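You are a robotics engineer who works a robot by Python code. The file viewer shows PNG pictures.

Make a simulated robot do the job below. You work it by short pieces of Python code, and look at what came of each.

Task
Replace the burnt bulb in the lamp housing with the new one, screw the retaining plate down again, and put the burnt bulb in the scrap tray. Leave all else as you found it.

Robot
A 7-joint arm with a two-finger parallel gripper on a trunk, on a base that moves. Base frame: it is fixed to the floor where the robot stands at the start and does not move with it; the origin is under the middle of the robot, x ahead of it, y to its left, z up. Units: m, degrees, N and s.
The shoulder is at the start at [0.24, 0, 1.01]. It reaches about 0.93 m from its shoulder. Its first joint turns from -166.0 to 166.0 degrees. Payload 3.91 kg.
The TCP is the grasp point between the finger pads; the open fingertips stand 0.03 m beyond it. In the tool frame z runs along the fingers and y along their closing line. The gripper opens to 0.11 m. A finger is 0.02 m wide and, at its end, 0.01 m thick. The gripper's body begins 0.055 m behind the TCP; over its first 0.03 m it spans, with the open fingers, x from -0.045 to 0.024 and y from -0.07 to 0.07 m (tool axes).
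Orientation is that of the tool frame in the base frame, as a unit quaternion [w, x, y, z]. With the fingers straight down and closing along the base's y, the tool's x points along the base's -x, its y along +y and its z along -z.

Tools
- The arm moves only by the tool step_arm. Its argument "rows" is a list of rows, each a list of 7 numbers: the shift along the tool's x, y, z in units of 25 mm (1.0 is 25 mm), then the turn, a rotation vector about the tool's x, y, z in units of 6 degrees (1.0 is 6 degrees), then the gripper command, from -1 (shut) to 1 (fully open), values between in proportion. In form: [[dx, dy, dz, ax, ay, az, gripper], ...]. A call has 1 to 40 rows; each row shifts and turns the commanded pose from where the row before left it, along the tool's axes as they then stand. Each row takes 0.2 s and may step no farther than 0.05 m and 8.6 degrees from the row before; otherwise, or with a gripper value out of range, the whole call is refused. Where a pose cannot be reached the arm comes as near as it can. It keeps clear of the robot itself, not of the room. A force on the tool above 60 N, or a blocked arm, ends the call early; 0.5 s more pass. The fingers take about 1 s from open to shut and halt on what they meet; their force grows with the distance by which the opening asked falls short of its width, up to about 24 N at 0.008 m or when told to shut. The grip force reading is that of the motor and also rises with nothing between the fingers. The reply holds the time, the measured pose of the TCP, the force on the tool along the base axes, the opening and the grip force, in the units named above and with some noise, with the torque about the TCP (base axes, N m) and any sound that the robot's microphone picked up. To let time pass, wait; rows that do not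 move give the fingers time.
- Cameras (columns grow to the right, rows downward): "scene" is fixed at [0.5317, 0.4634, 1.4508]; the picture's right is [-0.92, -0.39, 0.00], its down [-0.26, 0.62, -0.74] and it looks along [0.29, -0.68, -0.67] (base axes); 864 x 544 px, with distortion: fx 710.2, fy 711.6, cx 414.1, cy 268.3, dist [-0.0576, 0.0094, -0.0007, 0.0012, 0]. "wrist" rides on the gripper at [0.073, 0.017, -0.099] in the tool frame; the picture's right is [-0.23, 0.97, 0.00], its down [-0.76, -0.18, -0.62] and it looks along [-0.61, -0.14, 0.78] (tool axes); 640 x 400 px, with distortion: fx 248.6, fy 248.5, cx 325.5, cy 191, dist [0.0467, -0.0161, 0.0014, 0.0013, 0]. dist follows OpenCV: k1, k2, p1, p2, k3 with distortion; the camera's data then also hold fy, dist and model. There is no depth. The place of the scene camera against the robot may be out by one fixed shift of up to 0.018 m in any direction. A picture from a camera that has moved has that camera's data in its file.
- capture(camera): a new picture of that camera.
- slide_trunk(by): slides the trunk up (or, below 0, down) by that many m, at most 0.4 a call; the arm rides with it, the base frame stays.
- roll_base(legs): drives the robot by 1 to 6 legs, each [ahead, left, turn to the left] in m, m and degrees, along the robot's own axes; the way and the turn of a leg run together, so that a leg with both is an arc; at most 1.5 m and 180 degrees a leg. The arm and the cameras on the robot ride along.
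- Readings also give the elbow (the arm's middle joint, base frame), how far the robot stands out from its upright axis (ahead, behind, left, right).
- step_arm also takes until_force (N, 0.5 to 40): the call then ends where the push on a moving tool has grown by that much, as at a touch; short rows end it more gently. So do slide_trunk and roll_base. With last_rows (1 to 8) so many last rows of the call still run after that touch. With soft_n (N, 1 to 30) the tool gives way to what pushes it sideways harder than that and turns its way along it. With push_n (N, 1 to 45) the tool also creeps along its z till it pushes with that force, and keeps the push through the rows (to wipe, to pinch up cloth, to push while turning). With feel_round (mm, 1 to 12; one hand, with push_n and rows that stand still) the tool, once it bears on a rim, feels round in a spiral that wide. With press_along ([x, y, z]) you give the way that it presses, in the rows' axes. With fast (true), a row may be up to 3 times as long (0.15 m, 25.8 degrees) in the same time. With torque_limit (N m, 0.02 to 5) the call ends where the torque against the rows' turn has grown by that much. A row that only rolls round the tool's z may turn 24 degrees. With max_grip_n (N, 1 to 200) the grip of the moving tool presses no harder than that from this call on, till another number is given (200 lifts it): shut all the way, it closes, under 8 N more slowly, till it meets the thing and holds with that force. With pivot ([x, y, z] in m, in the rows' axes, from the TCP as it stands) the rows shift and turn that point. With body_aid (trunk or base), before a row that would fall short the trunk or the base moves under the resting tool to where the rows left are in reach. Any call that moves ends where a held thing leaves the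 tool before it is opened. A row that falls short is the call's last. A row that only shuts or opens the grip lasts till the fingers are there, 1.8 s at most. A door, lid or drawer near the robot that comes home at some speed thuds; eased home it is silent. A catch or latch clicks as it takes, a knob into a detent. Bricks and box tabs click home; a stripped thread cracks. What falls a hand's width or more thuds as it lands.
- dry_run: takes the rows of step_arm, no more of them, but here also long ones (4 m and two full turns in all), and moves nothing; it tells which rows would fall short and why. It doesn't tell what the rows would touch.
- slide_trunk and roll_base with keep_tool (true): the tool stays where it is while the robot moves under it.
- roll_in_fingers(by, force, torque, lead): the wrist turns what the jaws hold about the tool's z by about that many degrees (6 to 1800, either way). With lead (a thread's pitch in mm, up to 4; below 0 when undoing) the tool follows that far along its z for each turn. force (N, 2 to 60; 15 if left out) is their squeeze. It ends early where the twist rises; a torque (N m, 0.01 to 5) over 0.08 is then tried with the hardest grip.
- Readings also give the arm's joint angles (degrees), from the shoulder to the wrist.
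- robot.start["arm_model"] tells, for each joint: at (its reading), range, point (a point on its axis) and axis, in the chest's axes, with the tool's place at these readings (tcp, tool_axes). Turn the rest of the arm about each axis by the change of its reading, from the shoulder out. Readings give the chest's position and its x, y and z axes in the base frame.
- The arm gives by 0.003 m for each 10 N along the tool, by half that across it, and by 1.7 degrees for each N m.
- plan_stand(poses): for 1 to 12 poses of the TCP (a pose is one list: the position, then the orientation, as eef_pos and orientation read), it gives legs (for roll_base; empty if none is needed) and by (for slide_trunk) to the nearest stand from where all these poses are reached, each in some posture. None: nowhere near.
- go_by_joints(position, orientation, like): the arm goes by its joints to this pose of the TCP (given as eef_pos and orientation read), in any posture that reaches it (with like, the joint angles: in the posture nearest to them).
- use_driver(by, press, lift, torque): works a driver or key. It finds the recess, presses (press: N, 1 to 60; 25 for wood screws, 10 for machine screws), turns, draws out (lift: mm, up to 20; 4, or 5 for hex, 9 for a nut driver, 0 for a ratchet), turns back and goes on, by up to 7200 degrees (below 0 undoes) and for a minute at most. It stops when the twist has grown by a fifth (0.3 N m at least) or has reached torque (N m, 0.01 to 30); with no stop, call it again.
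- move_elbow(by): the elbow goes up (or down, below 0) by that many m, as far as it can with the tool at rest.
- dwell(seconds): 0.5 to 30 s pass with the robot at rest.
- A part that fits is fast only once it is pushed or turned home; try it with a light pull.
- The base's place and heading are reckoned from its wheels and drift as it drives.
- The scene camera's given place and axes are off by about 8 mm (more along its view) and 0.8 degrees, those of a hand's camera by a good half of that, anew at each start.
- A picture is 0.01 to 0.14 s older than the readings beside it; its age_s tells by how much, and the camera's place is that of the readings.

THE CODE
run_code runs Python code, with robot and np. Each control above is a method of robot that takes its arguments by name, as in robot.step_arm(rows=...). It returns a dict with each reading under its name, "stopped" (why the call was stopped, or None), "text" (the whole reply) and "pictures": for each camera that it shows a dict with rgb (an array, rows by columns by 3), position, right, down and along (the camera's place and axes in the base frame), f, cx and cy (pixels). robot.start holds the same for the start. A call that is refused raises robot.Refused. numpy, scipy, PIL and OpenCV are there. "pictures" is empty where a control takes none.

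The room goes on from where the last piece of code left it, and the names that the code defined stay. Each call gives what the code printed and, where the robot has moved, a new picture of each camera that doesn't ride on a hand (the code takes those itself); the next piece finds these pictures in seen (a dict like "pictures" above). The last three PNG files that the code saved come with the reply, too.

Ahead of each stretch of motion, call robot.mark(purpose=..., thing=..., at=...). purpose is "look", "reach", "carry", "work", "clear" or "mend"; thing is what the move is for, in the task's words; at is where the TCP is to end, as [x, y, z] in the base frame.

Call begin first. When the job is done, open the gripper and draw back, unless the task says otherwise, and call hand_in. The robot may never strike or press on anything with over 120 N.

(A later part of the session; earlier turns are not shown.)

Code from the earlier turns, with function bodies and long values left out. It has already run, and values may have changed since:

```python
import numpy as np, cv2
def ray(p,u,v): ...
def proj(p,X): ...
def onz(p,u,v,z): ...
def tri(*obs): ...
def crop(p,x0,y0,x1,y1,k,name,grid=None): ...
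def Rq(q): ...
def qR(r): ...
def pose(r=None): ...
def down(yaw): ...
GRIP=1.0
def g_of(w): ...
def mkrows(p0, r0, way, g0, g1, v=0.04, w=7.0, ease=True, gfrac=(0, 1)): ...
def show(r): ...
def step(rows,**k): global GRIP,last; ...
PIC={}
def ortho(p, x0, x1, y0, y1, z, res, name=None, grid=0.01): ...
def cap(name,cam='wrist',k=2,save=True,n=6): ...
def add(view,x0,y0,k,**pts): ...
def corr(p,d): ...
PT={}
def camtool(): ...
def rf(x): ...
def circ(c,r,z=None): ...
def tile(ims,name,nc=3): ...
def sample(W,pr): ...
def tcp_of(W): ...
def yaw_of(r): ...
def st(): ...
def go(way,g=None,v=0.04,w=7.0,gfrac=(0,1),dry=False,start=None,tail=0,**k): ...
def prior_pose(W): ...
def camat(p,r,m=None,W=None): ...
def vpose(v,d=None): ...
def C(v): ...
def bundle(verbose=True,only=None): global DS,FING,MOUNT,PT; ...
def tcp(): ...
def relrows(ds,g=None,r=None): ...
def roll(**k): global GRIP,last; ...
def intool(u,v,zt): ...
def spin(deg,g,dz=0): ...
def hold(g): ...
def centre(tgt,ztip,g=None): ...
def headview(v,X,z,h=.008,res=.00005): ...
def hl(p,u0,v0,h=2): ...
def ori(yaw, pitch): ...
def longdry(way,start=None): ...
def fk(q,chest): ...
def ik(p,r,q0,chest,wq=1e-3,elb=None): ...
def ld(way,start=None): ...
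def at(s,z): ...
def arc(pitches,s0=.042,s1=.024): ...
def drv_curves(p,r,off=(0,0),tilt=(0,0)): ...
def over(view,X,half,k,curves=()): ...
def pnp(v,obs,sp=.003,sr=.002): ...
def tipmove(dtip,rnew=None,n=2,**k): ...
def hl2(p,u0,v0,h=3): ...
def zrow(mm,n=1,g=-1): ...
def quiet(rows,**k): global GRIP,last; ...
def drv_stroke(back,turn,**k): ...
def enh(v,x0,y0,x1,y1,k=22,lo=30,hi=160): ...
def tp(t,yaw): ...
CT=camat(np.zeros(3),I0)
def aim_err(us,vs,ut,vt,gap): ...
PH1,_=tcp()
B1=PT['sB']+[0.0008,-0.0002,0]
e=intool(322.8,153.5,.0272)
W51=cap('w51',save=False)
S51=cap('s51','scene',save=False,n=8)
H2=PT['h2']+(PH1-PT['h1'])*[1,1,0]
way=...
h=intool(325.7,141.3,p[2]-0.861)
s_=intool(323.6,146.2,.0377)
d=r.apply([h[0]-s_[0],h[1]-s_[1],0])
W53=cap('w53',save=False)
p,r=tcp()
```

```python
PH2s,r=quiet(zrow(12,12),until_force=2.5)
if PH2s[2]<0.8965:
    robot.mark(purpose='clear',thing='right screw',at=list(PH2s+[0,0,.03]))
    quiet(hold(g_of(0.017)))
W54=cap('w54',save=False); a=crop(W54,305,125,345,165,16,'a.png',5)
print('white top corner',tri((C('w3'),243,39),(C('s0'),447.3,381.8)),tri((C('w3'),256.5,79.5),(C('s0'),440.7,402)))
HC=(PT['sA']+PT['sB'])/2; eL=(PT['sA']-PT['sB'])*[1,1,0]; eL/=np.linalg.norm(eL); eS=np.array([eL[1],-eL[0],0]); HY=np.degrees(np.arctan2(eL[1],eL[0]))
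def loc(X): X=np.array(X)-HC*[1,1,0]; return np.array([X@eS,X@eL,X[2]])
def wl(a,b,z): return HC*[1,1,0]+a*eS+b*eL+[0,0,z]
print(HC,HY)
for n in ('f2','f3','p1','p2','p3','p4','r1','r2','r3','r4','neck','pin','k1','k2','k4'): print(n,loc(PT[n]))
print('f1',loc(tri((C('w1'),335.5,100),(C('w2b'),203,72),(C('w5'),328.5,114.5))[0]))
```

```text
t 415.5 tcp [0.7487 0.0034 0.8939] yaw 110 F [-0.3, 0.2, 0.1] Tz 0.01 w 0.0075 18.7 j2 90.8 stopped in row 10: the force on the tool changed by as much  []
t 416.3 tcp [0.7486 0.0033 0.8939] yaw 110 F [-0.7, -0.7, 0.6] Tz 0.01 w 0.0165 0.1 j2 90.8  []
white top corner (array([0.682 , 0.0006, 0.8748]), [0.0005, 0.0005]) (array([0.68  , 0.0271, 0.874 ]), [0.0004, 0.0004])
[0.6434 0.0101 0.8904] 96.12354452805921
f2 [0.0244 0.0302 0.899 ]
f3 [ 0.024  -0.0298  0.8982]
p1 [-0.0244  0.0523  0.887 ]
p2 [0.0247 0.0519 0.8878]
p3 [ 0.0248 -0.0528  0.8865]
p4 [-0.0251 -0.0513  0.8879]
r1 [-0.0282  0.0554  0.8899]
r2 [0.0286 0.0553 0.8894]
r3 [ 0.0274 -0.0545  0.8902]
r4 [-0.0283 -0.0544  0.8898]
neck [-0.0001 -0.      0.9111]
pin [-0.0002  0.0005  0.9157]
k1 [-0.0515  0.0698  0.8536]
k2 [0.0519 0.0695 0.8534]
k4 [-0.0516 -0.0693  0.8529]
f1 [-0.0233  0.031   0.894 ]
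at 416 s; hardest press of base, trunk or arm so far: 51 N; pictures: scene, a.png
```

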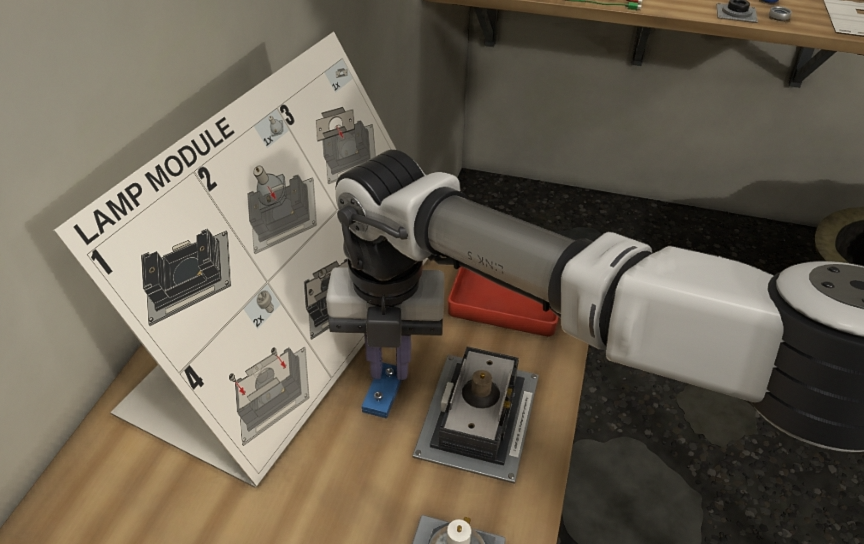

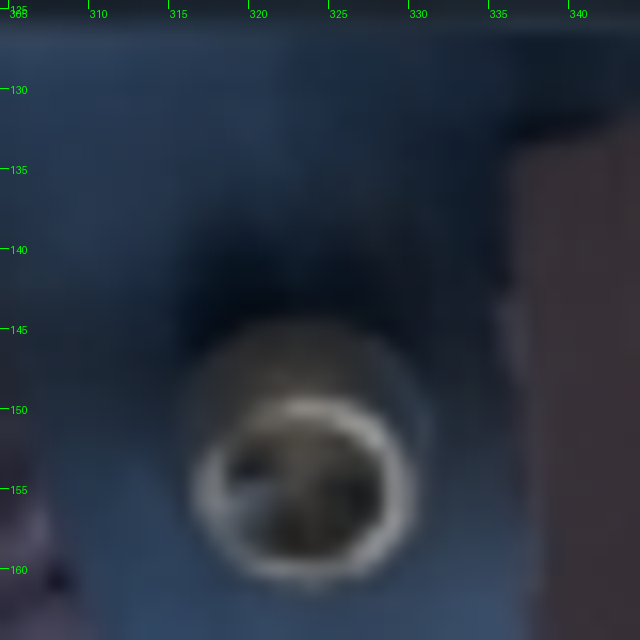

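```python
OFF=np.array([0.0006,0,0])
PC_=wl(0,0,0)+OFF
robot.mark(purpose='reach',thing='retaining plate',at=[PC_[0],PC_[1],0.9185])
way=[(PH2s+[0,0,.025],down(110)),([0.725,0.005,0.96],down(106)),([0.66,0.009,0.972],down(HY+2)),(PC_+[0,0,.96],down(HY)),(PC_+[0,0,.94],down(HY))]
go(way,g=g_of(0.064),gfrac=(.2,.8),v=.03); W55=cap('w55',save=False)
def rect(a0,a1,b0,b1,z): return np.array([wl(a0,b0,z),wl(a1,b0,z),wl(a1,b1,z),wl(a0,b1,z),wl(a0,b0,z)])
def dense(P,n=12): return np.vstack([np.linspace(P[i],P[i+1],n) for i in range(len(P)-1)])
model=[(dense(rect(-.025,.025,-.052,.052,.887)),'lime'),(dense(rect(-.025,.025,-.03,.03,.8985)),'red'),(circ(wl(0,0,.911),.0102),'lime'),(circ(wl(0,.042,.887),.003),'lime'),(circ(wl(0,-.042,.887),.003),'lime'),(dense(rect(-.0517,.0517,-.0695,.0695,.8534)),'cyan')]
over('w55',wl(0,0,.887),100,6,model).save('a.png')
```

```text
t 418.1 pos [0.645  0.01   0.9409] z [ 0.  0. -1.] y [-0.9948 -0.1017  0.    ] F [0.3, -0.2, 0.6] T [0.01, -0.01, 0.01] w 0.064 gf 0.0 stop None
   joints [-42.3, 98.6, 101.4, 84.1, 80.2, 79.6, 43.9] elbow [0.3503, 0.2145, 1.2021]
   >> joints allow a turn about the tool's z of: [120.0, -220.0]
   >> hardest press of base, trunk or arm so far: 51 N
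   >> stops so far: 1
   tcp [0.6454 0.0092 0.9407] tip [0.6454 0.0092 0.9107] yaw 95.82 z [ 0.0013 -0.0005 -1.    ]
at 418 s; hardest press of base, trunk or arm so far: 51 N; pictures: scene, a.png
```

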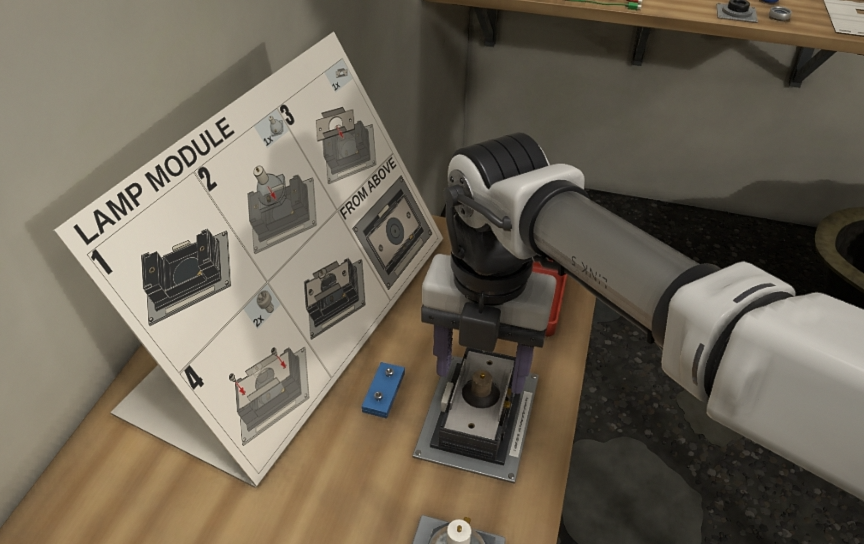

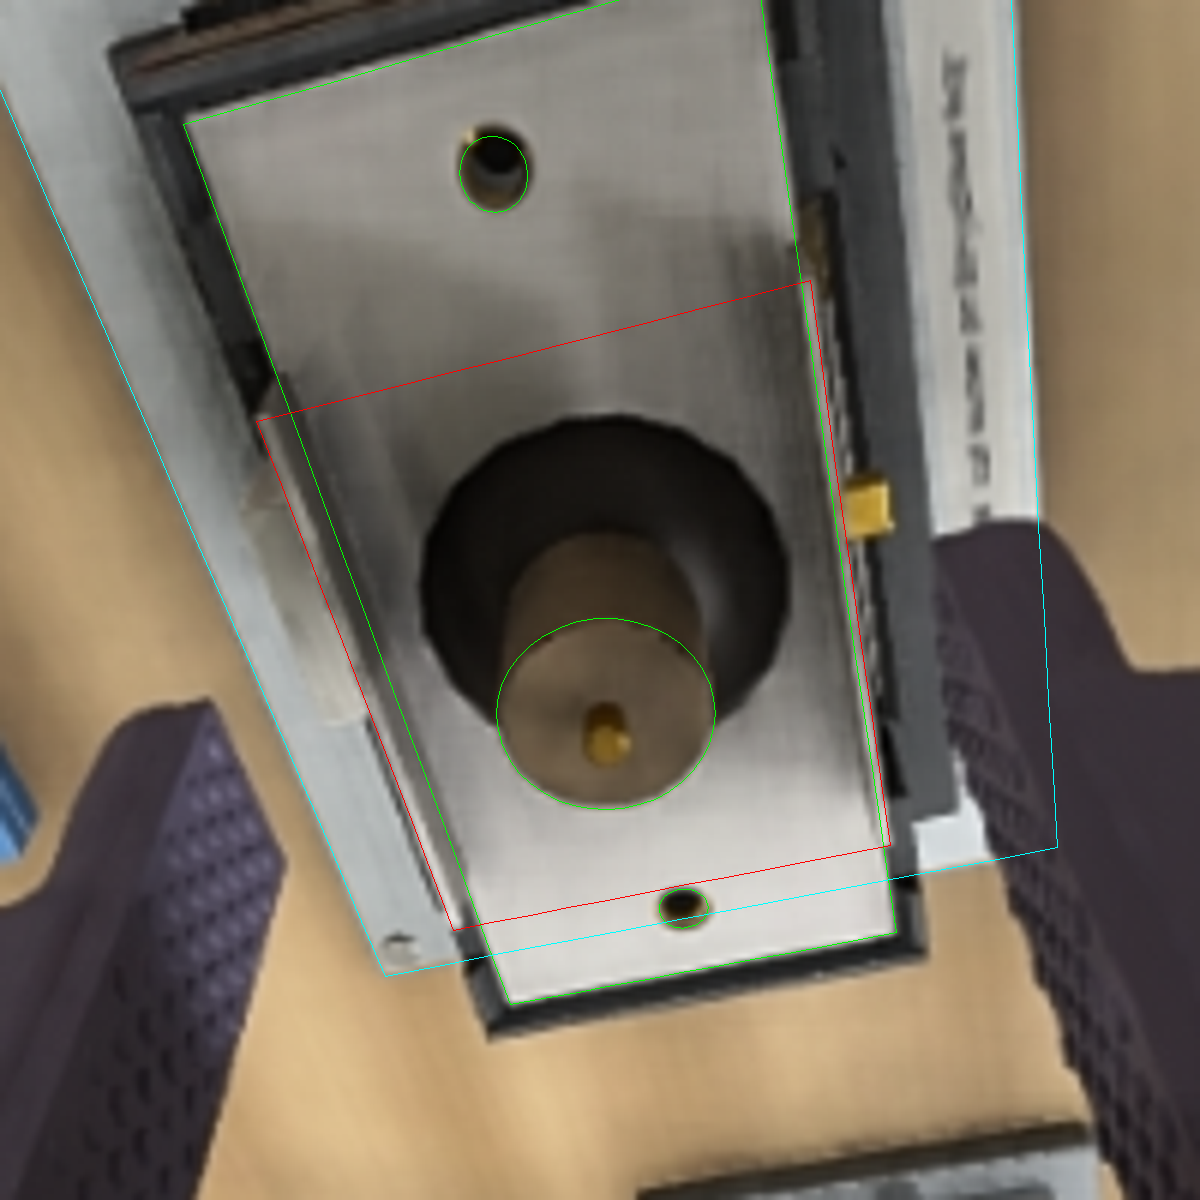

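```python
OFF=np.zeros(3); PC_=wl(0,0,0)
p,r=tcp(); d=PC_-p; d[2]=0
go([(p+d*.85+[0,0,-.012],down(HY)),(np.r_[(p+d*.85)[:2],.9185],down(HY))],v=.011,until_force=4)
quiet(hold(-1)); PPL,RPL=st(); W56=cap('w56',save=False)
PP2=np.array([0.725,0.15,0])
robot.mark(purpose='carry',thing='retaining plate, aside on the bench',at=[PP2[0],PP2[1],0.885])
quiet(zrow(-4)+zrow(-36,4),until_force=8); W57=cap('w57')
```

```text
t 419.7 pos [0.6441 0.012  0.9175] z [ 0.0002 -0.0028 -1.    ] y [-0.9939 -0.1101  0.0002] F [1.1, -0.1, -0.8] T [0.01, -0.01, -0.01] w 0.064 gf 0.1 stop None
   joints [-42.4, 97.0, 102.9, 84.4, 81.6, 77.9, 43.1] elbow [0.3514, 0.2121, 1.1941]
   >> joints allow a turn about the tool's z of: [130.0, -220.0]
   >> hardest press of base, trunk or arm so far: 51 N
   >> stops so far: 1
   tcp [0.6443 0.0113 0.9172] tip [0.6443 0.0112 0.8872] yaw 96.35 z [ 0.0003 -0.0025 -1.    ]
t 421.0 tcp [0.6443 0.0113 0.917 ] yaw 96 F [-0.7, 0.3, -0.3] Tz 0.01 w 0.0492 23.9 j2 97.0  []
   tcp [0.6443 0.0113 0.917 ] tip [0.6443 0.0112 0.887 ] yaw 96.34 z [-0.     -0.0027 -1.    ]
t 423.1 tcp [0.6443 0.011  0.958 ] yaw 96 F [0.6, -0.4, -1.1] Tz -0.01 w 0.0492 24.4 j2 100.0  []
at 423 s; hardest press of base, trunk or arm so far: 51 N; pictures: scene, w57.png
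```

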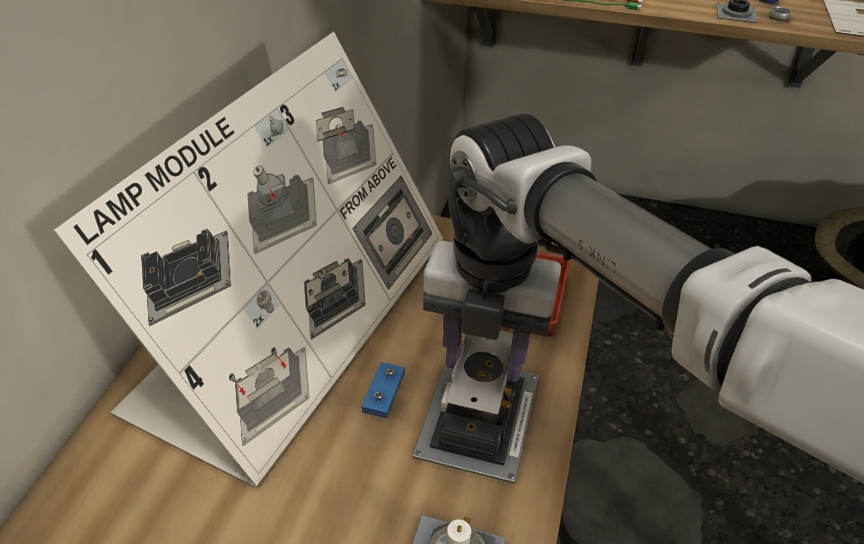

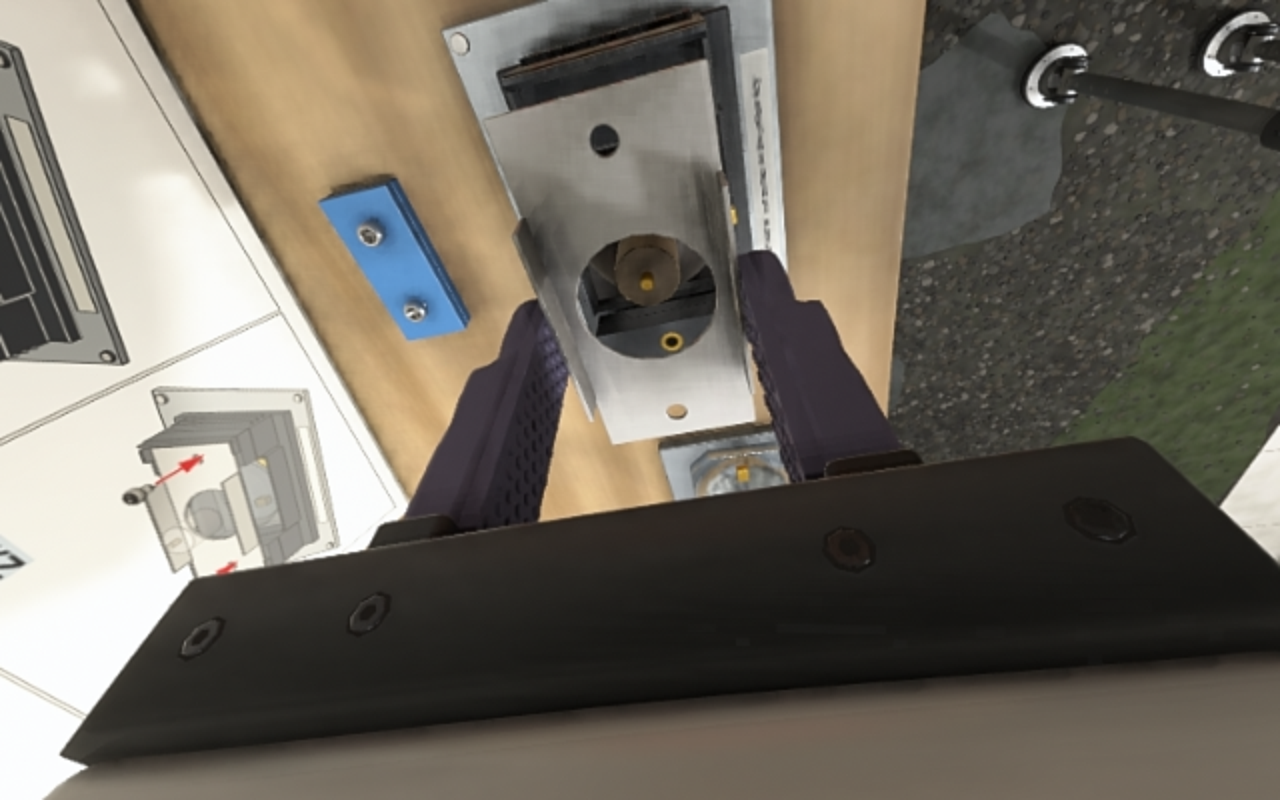

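```python
go([([0.68,0.07,0.962],down(HY)),([0.72,0.14,0.94],down(HY)),([0.725,0.15,0.895],down(HY))],v=.03)
PP2,r=quiet(zrow(18,9),until_force=2.5); st()
W58=cap('w58')
```

```text
t 425.0 pos [0.7231 0.1513 0.8927] z [ 0.0002 -0.0028 -1.    ] y [-0.9939 -0.1101  0.0002] F [0.3, -0.4, -0.5] T [-0.02, 0.01, 0.02] w 0.0491 gf 23.7 stop None
   joints [-38.3, 90.9, 103.3, 51.6, 80.9, 80.1, 71.1] elbow [0.367, 0.1964, 1.1496]
   >> joints allow a turn about the tool's z of: [100.0, -240.0]
   >> hardest press of base, trunk or arm so far: 51 N
   >> stops so far: 1
   tcp [0.723  0.1506 0.8928] tip [0.723  0.1505 0.8628] yaw 96.32 z [-0.0002 -0.0027 -1.    ]
t 427.3 tcp [0.7237 0.1496 0.8816] yaw 96 F [0.5, -0.4, 0.8] Tz 0.03 w 0.0491 23.8 j2 90.0 stopped in row 9: the force on the tool changed by as much a []
   tcp [0.7237 0.1496 0.8816] tip [0.7237 0.1496 0.8516] yaw 96.29 z [ 0.0013 -0.0018 -1.    ]
at 427 s; hardest press of base, trunk or arm so far: 51 N; pictures: scene, w58.png
```

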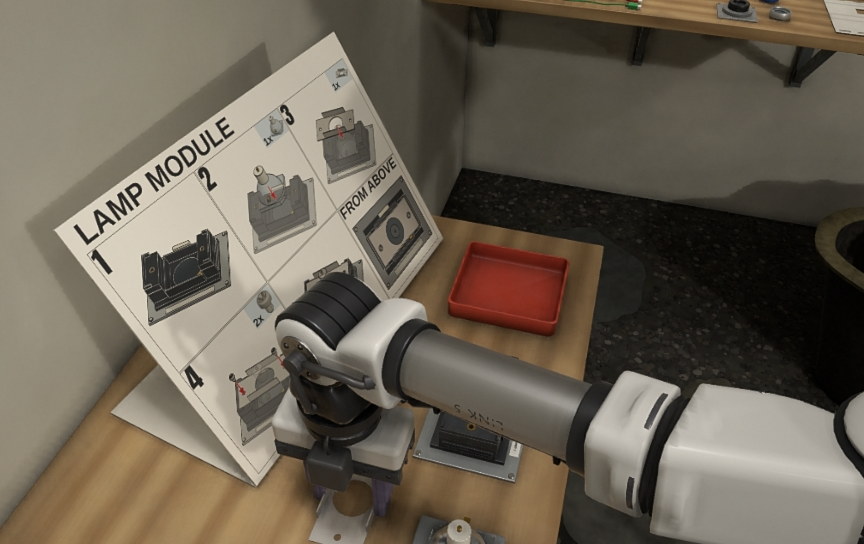

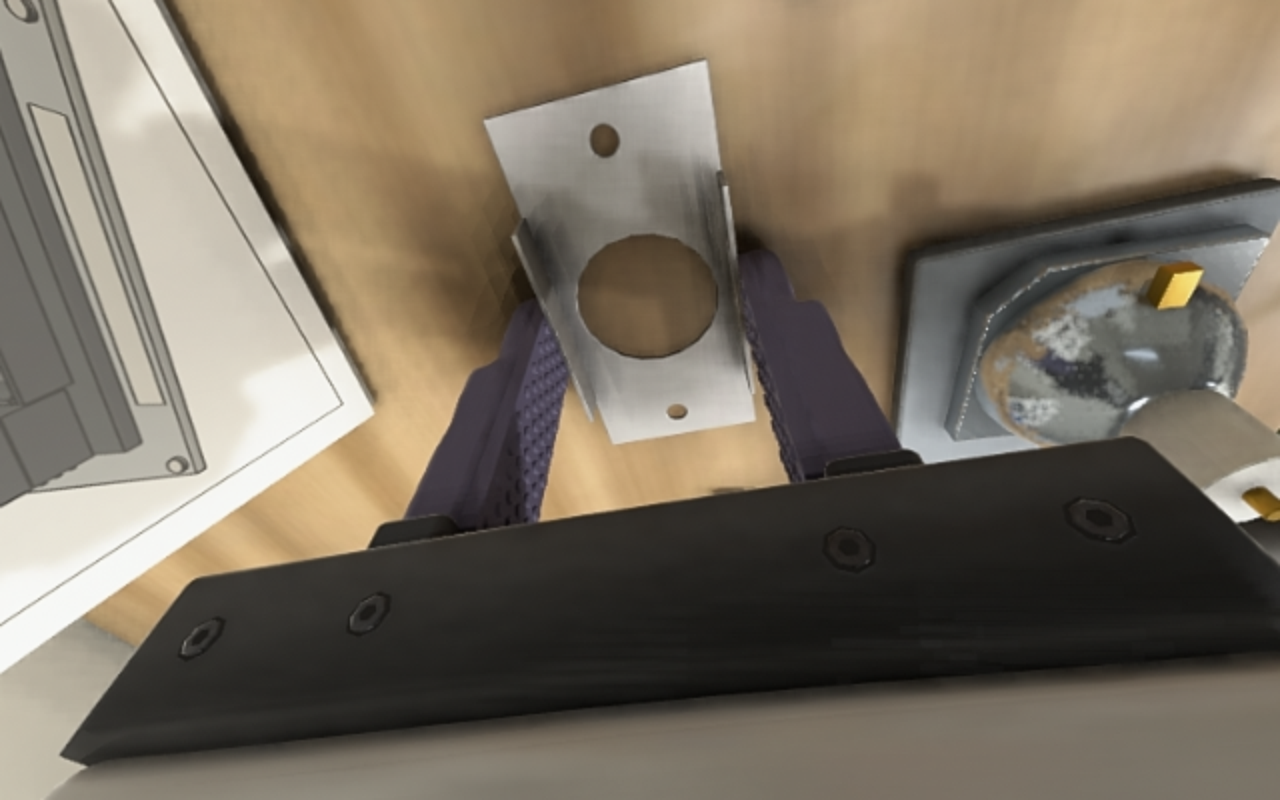

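```python
robot.mark(purpose='clear',thing='retaining plate',at=list(PP2+[0,0,.04]))
quiet(hold(g_of(0.062))); W59=cap('w59',save=False)
YB=HY-90
robot.mark(purpose='reach',thing='burnt bulb',at=[PC_[0],PC_[1],0.927])
way=[(PP2+[0,0,.04],down(HY)),([0.70,0.11,0.97],down(70)),([0.65,0.03,0.98],down(20)),(PC_+[0,0,.958],down(YB))]
d=go(way,g=g_of(0.038),gfrac=(.3,.9),w=8,dry=True)
if 'every' in d['text']:
    go(way,g=g_of(0.038),gfrac=(.3,.9),w=8); W60=cap('w60',save=False); S60=cap('s60','scene',save=False,n=8)
    crop(W60,230,50,430,210,6,'a.png',10); crop(S60,420,330,540,470,8,'b.png',10)
```

```text
t 428.1 tcp [0.7236 0.1496 0.8815] yaw 96 F [0.3, -0.1, 0.0] Tz 0.02 w 0.0622 0.0 j2 89.9  []
14 every row is in reach
t 431.8 pos [0.6435 0.0101 0.9577] z [-0.0003  0.006  -1.    ] y [-0.1058  0.9944  0.006 ] F [-0.3, 0.7, 1.2] T [0.01, 0.0, 0.02] w 0.0382 gf 0.1 stop None
   joints [-43.1, 96.9, 96.8, 84.6, 82.7, 84.2, 133.1] elbow [0.3476, 0.2151, 1.1962]
   >> joints allow a turn about the tool's z of: [30.0, -320.0]
   >> hardest press of base, trunk or arm so far: 51 N
   >> stops so far: 1
   tcp [0.6433 0.01   0.9573] tip [0.6433 0.0102 0.9273] yaw 6.00 z [-0.0009  0.0067 -1.    ]
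at 432 s; hardest press of base, trunk or arm so far: 51 N; pictures: scene, a.png, b.png
```

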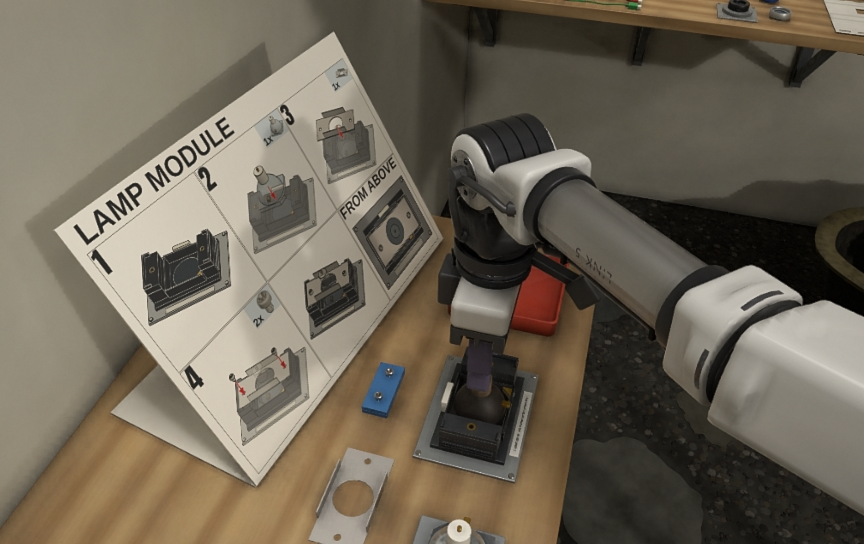

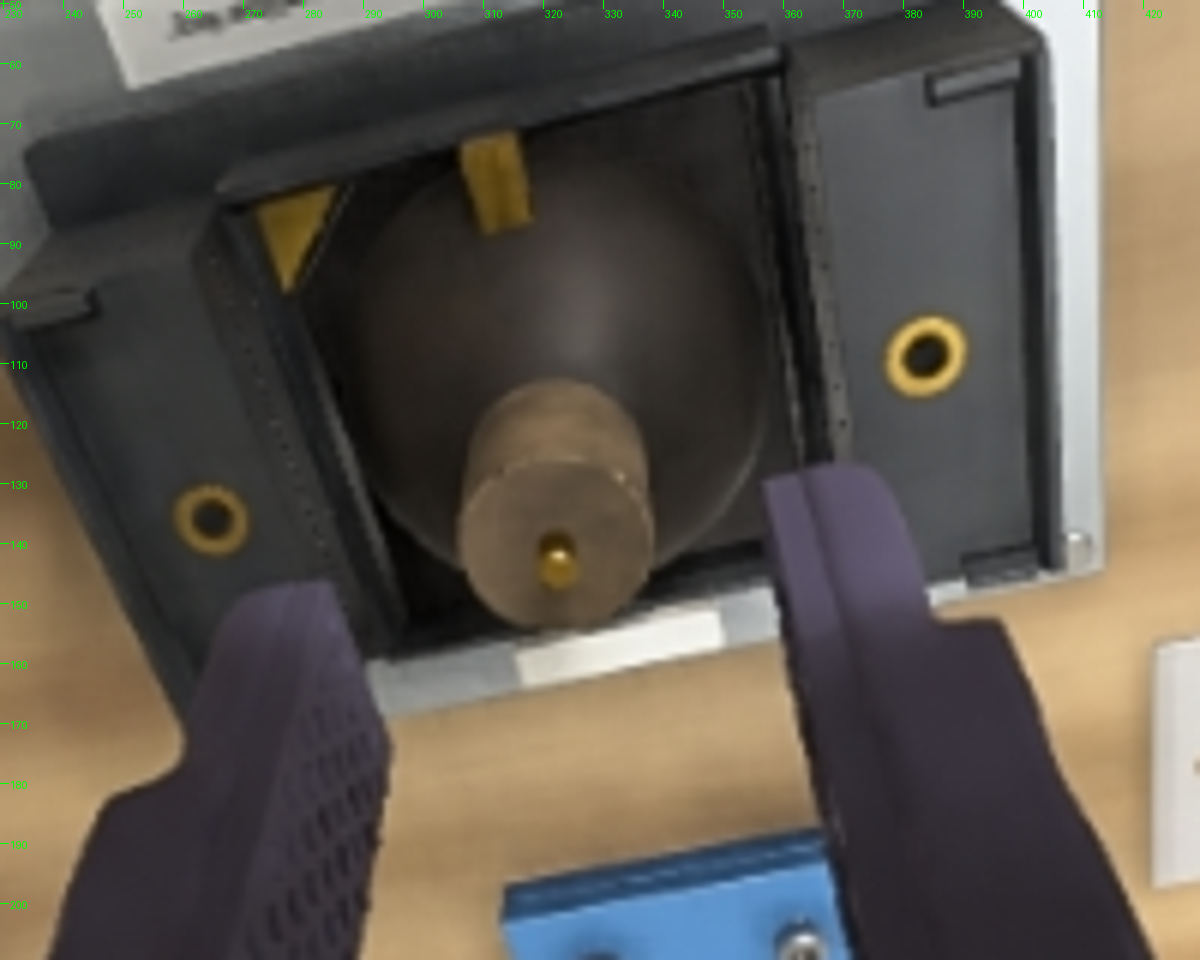

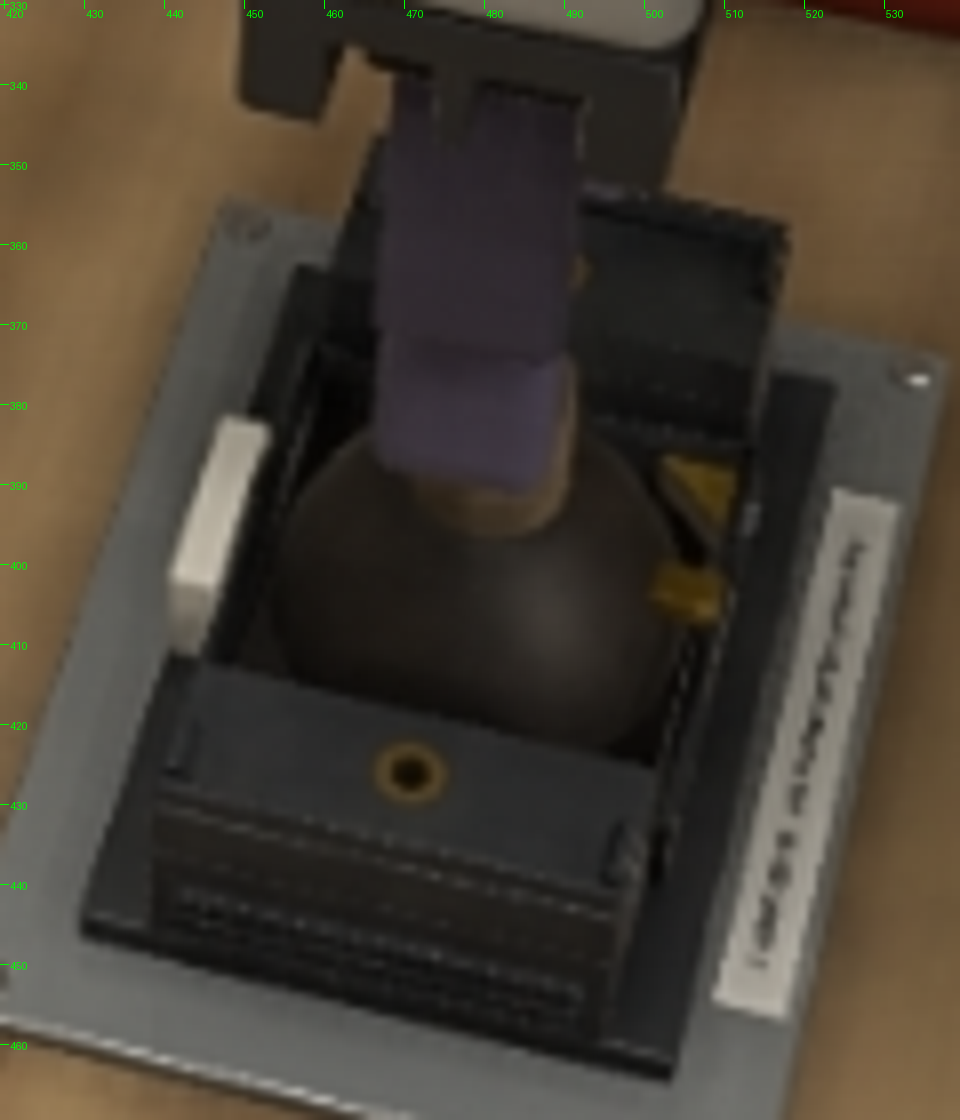

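```python
p,r=tcp(); e=intool(322.0,139.8,p[2]-0.911); X=p+r.apply(e); print(e,X)
print('inserts',loc(onz(C('w60'),383.8,108.8,.8855)),loc(onz(C('w60'),264.7,136.2,.8855)))
go([(np.r_[X[:2],.945],down(YB)),(np.r_[X[:2],.927],down(YB))],v=.012,until_force=4)
W61=cap('w61',save=False)
quiet(hold(-1)); PB0,RB0=st(); W62=cap('w62',save=False)
robot.mark(purpose='carry',thing='burnt bulb, to the scrap tray',at=[0.675,-0.19,0.925])
quiet(zrow(-4)+zrow(-44,4),until_force=8); W63=cap('w63'); S63=cap('s63','scene',save=False,n=8)
tile([crop(W,230,60,420,220,4,'a.png',10) for W in (W61,W62)],'a.png')
```

```text
[ 0.0001 -0.0011  0.0463] [0.6433 0.0091 0.911 ]
inserts [0.0003 0.0413 0.8855] [-0.0001 -0.0432  0.8855]
t 433.4 pos [0.6425 0.009  0.926 ] z [-0.0058 -0.0043 -1.    ] y [-0.1038  0.9946 -0.0037] F [-0.4, 1.3, -0.4] T [0.02, 0.01, 0.0] w 0.0382 gf 0.1 stop None
   joints [-42.9, 94.4, 98.6, 84.4, 84.3, 82.0, 133.1] elbow [0.3509, 0.2178, 1.182]
   >> joints allow a turn about the tool's z of: [40.0, -310.0]
   >> hardest press of base, trunk or arm so far: 51 N
   >> stops so far: 1
   tcp [0.6428 0.0097 0.9266] tip [0.6427 0.0095 0.8966] yaw 5.98 z [-0.0061 -0.0042 -1.    ]
t 434.2 tcp [0.6426 0.0094 0.9283] yaw 6 F [0.3, 0.9, -0.5] Tz 0.01 w 0.019 24.3 j2 94.5  []
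   tcp [0.6426 0.0094 0.9283] tip [0.6425 0.0093 0.8983] yaw 6.05 z [-0.0052 -0.0042 -1.    ]
t 436.7 tcp [0.6421 0.0103 0.9762] yaw 6 F [-0.6, -0.1, -0.9] Tz -0.02 w 0.019 23.8 j2 98.0  []
at 437 s; hardest press of base, trunk or arm so far: 51 N; pictures: scene, w63.png, a.png
```

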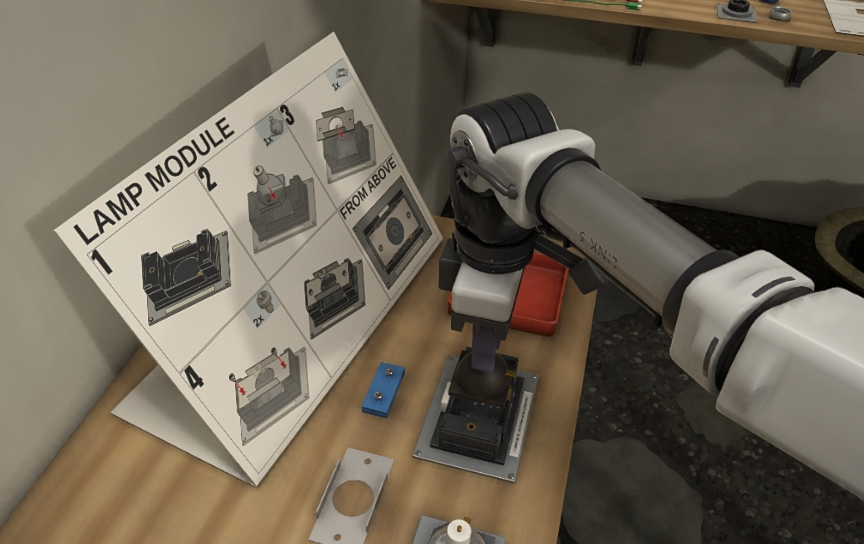

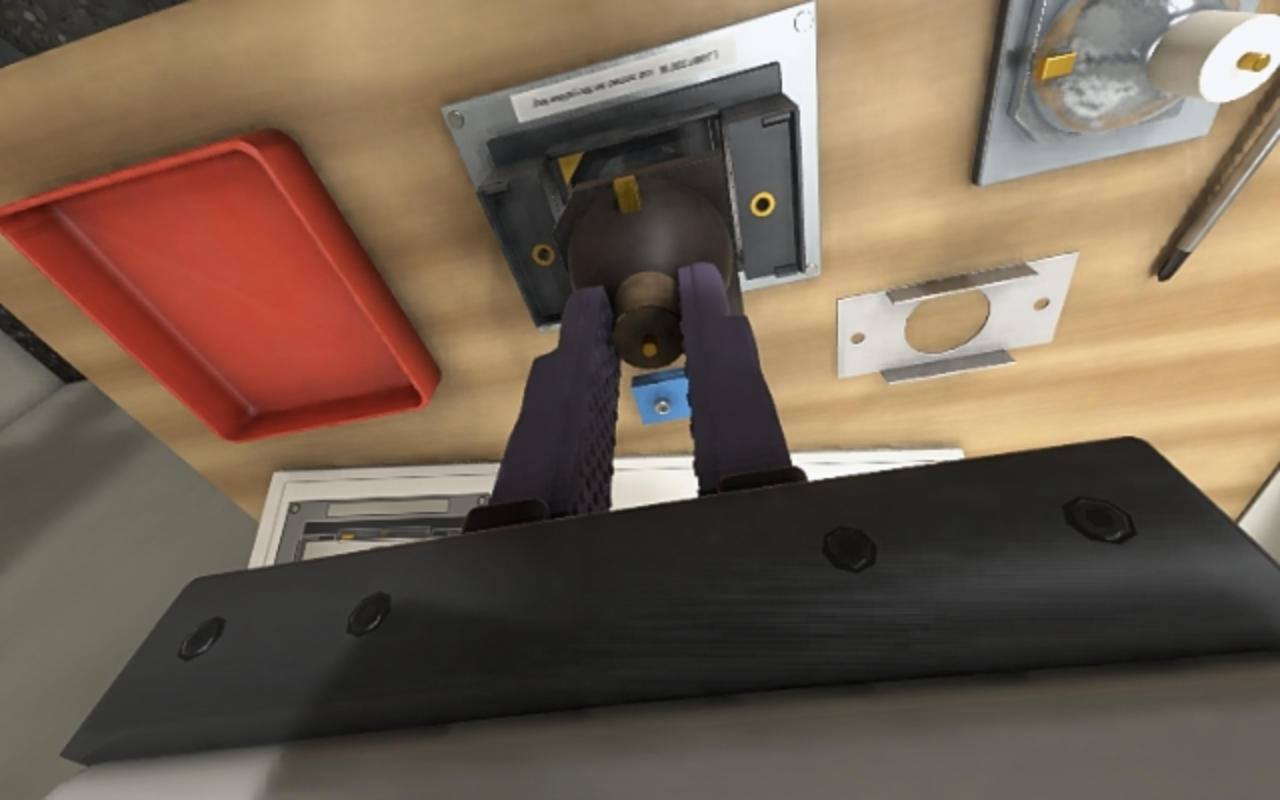

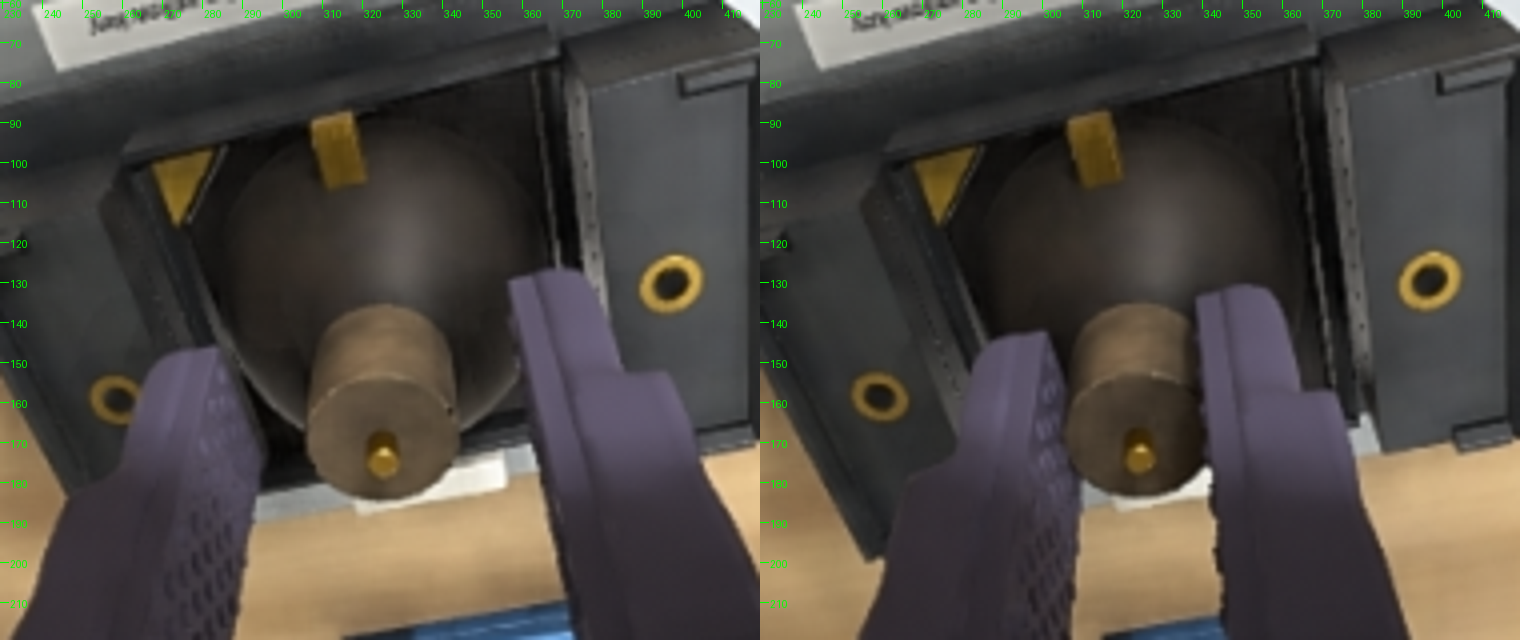

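```python
c=C('w63')
print('tray corners',[onz(c,u,v,.875).round(3) for u,v in ((137,66),(220,190),(113,220),(0,106))])
PK=np.array([0.745,-0.068,0])
robot.mark(purpose='carry',thing='burnt bulb, aside until the plate is screwed down',at=[PK[0],PK[1],0.92])
way=[([0.69,-0.025,0.982],down(12)),([0.738,-0.064,0.965],down(20)),(PK+[0,0,.933],down(20))]
d=go(way,v=.03,dry=True)
if 'every' in d['text']:
    go(way,v=.03); S64=cap('s64','scene',save=False,n=8); W64=cap('w64')
    crop(S64,420,330,540,470,8,'b.png',10)
```

```text
tray corners [array([ 0.597, -0.117,  0.875]), array([ 0.71 , -0.103,  0.875]), array([ 0.735, -0.231,  0.875]), array([ 0.61 , -0.237,  0.875])]
7 every row is in reach
t 438.5 pos [ 0.7464 -0.0692  0.9316] z [ 0.0072  0.0053 -1.    ] y [-0.3389  0.9408  0.0026] F [0.1, -1.0, -0.7] T [0.0, -0.04, 0.0] w 0.019 gf 23.6 stop None
   joints [-18.4, 92.2, 98.8, 48.8, 83.0, 84.6, 130.0] elbow [0.4164, 0.0768, 1.1669]
   >> joints allow a turn about the tool's z of: [40.0, -300.0]
   >> hardest press of base, trunk or arm so far: 51 N
   >> stops so far: 1
   tcp [ 0.7465 -0.0695  0.9322] tip [ 0.7467 -0.0693  0.9022] yaw 19.87 z [ 0.0065  0.0055 -1.    ]
at 439 s; hardest press of base, trunk or arm so far: 51 N; pictures: scene, w64.png, b.png
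```

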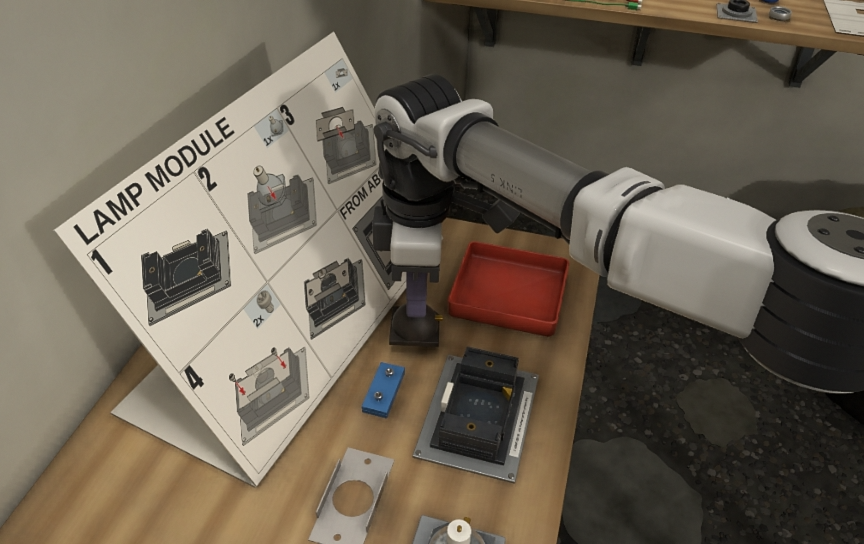

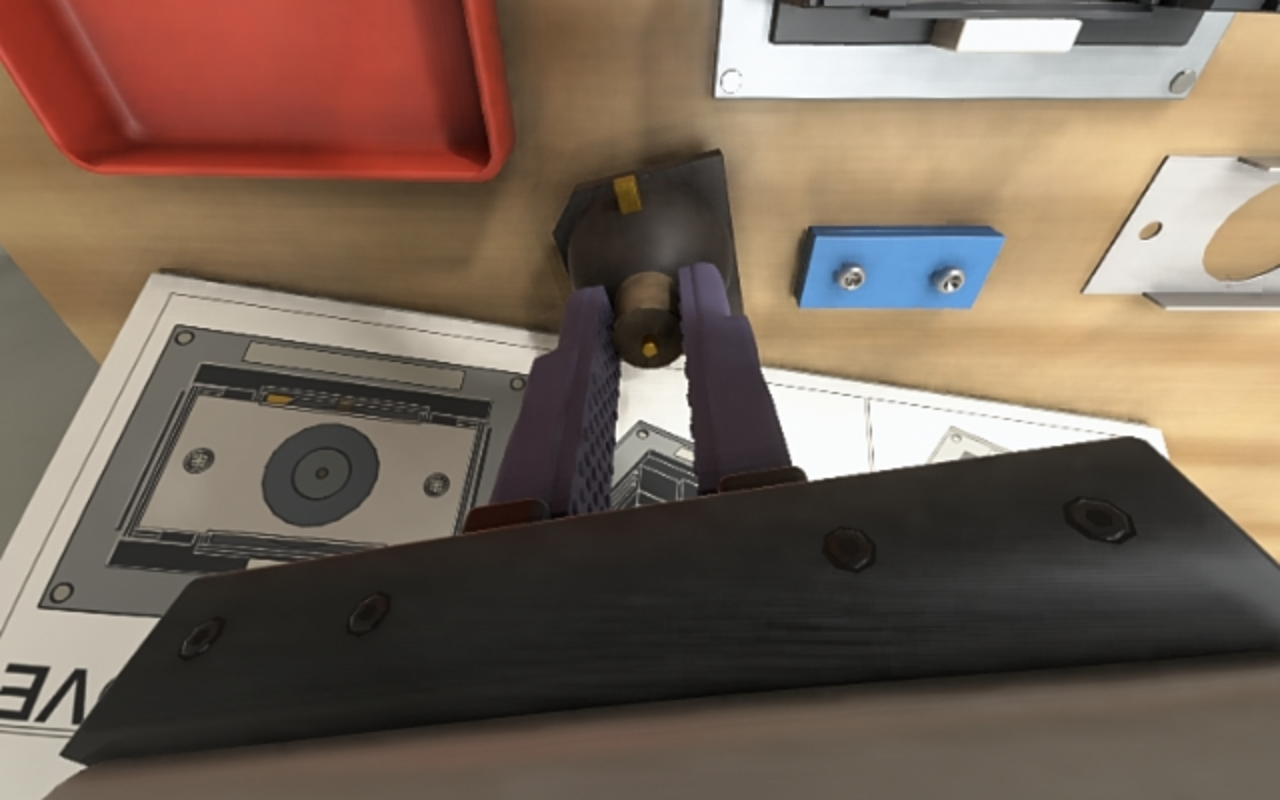

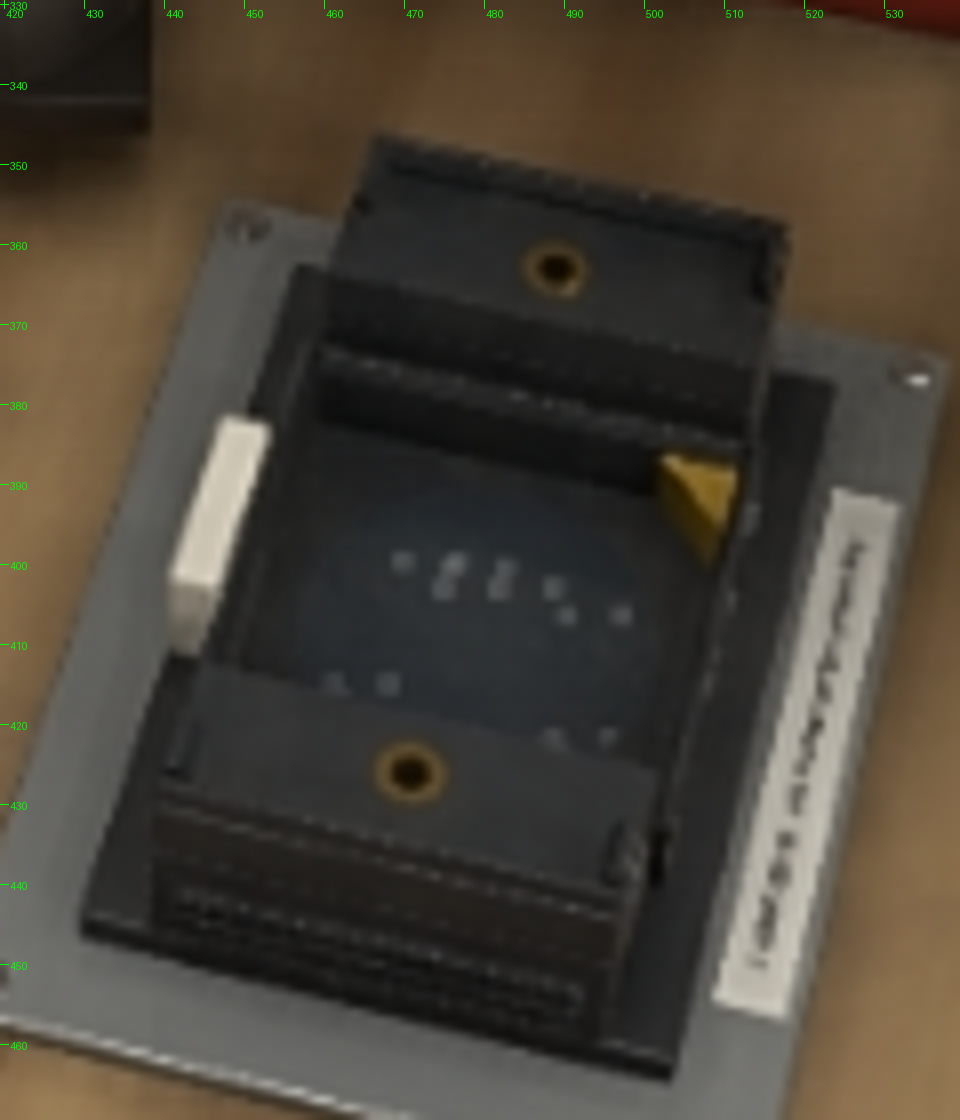

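```python
PK,RK=quiet(zrow(8)+zrow(16,8),until_force=2.5)
robot.mark(purpose='clear',thing='burnt bulb',at=list(PK+[0,0,.04]))
quiet(hold(g_of(0.038)))
N,e=tri((C('w1'),512.5,51.5),(C('w2b'),310.3,91),(C('w40'),437.5,43),(C('s0'),459,530)); print('neck top',N,e,loc(N))
crop(PIC['w23'],360,0,540,140,7,'a.png',10); crop(PIC['w58'],440,80,640,270,6,'b.png',10)
ortho(C('w2b'),0.56,0.67,0.12,0.23,0.861,.0001,'c.png',grid=0.01)
```

```text
t 440.4 tcp [ 0.7463 -0.0691  0.9181] yaw 20 F [0.7, -0.2, 0.8] Tz -0.03 w 0.019 23.8 j2 91.1 stopped in row 6: the force on the tool changed by as much a []
t 441.1 tcp [ 0.7463 -0.0691  0.918 ] yaw 20 F [0.5, 1.0, 0.8] Tz -0.01 w 0.0378 0.1 j2 91.1  []
neck top [0.6081 0.1714 0.9109] [0.0003, 0.0007, 0.0004, 0.0002] [-0.0179  0.1642  0.9109]
at 441 s; hardest press of base, trunk or arm so far: 51 N; pictures: scene, a.png, b.png, c.png
```

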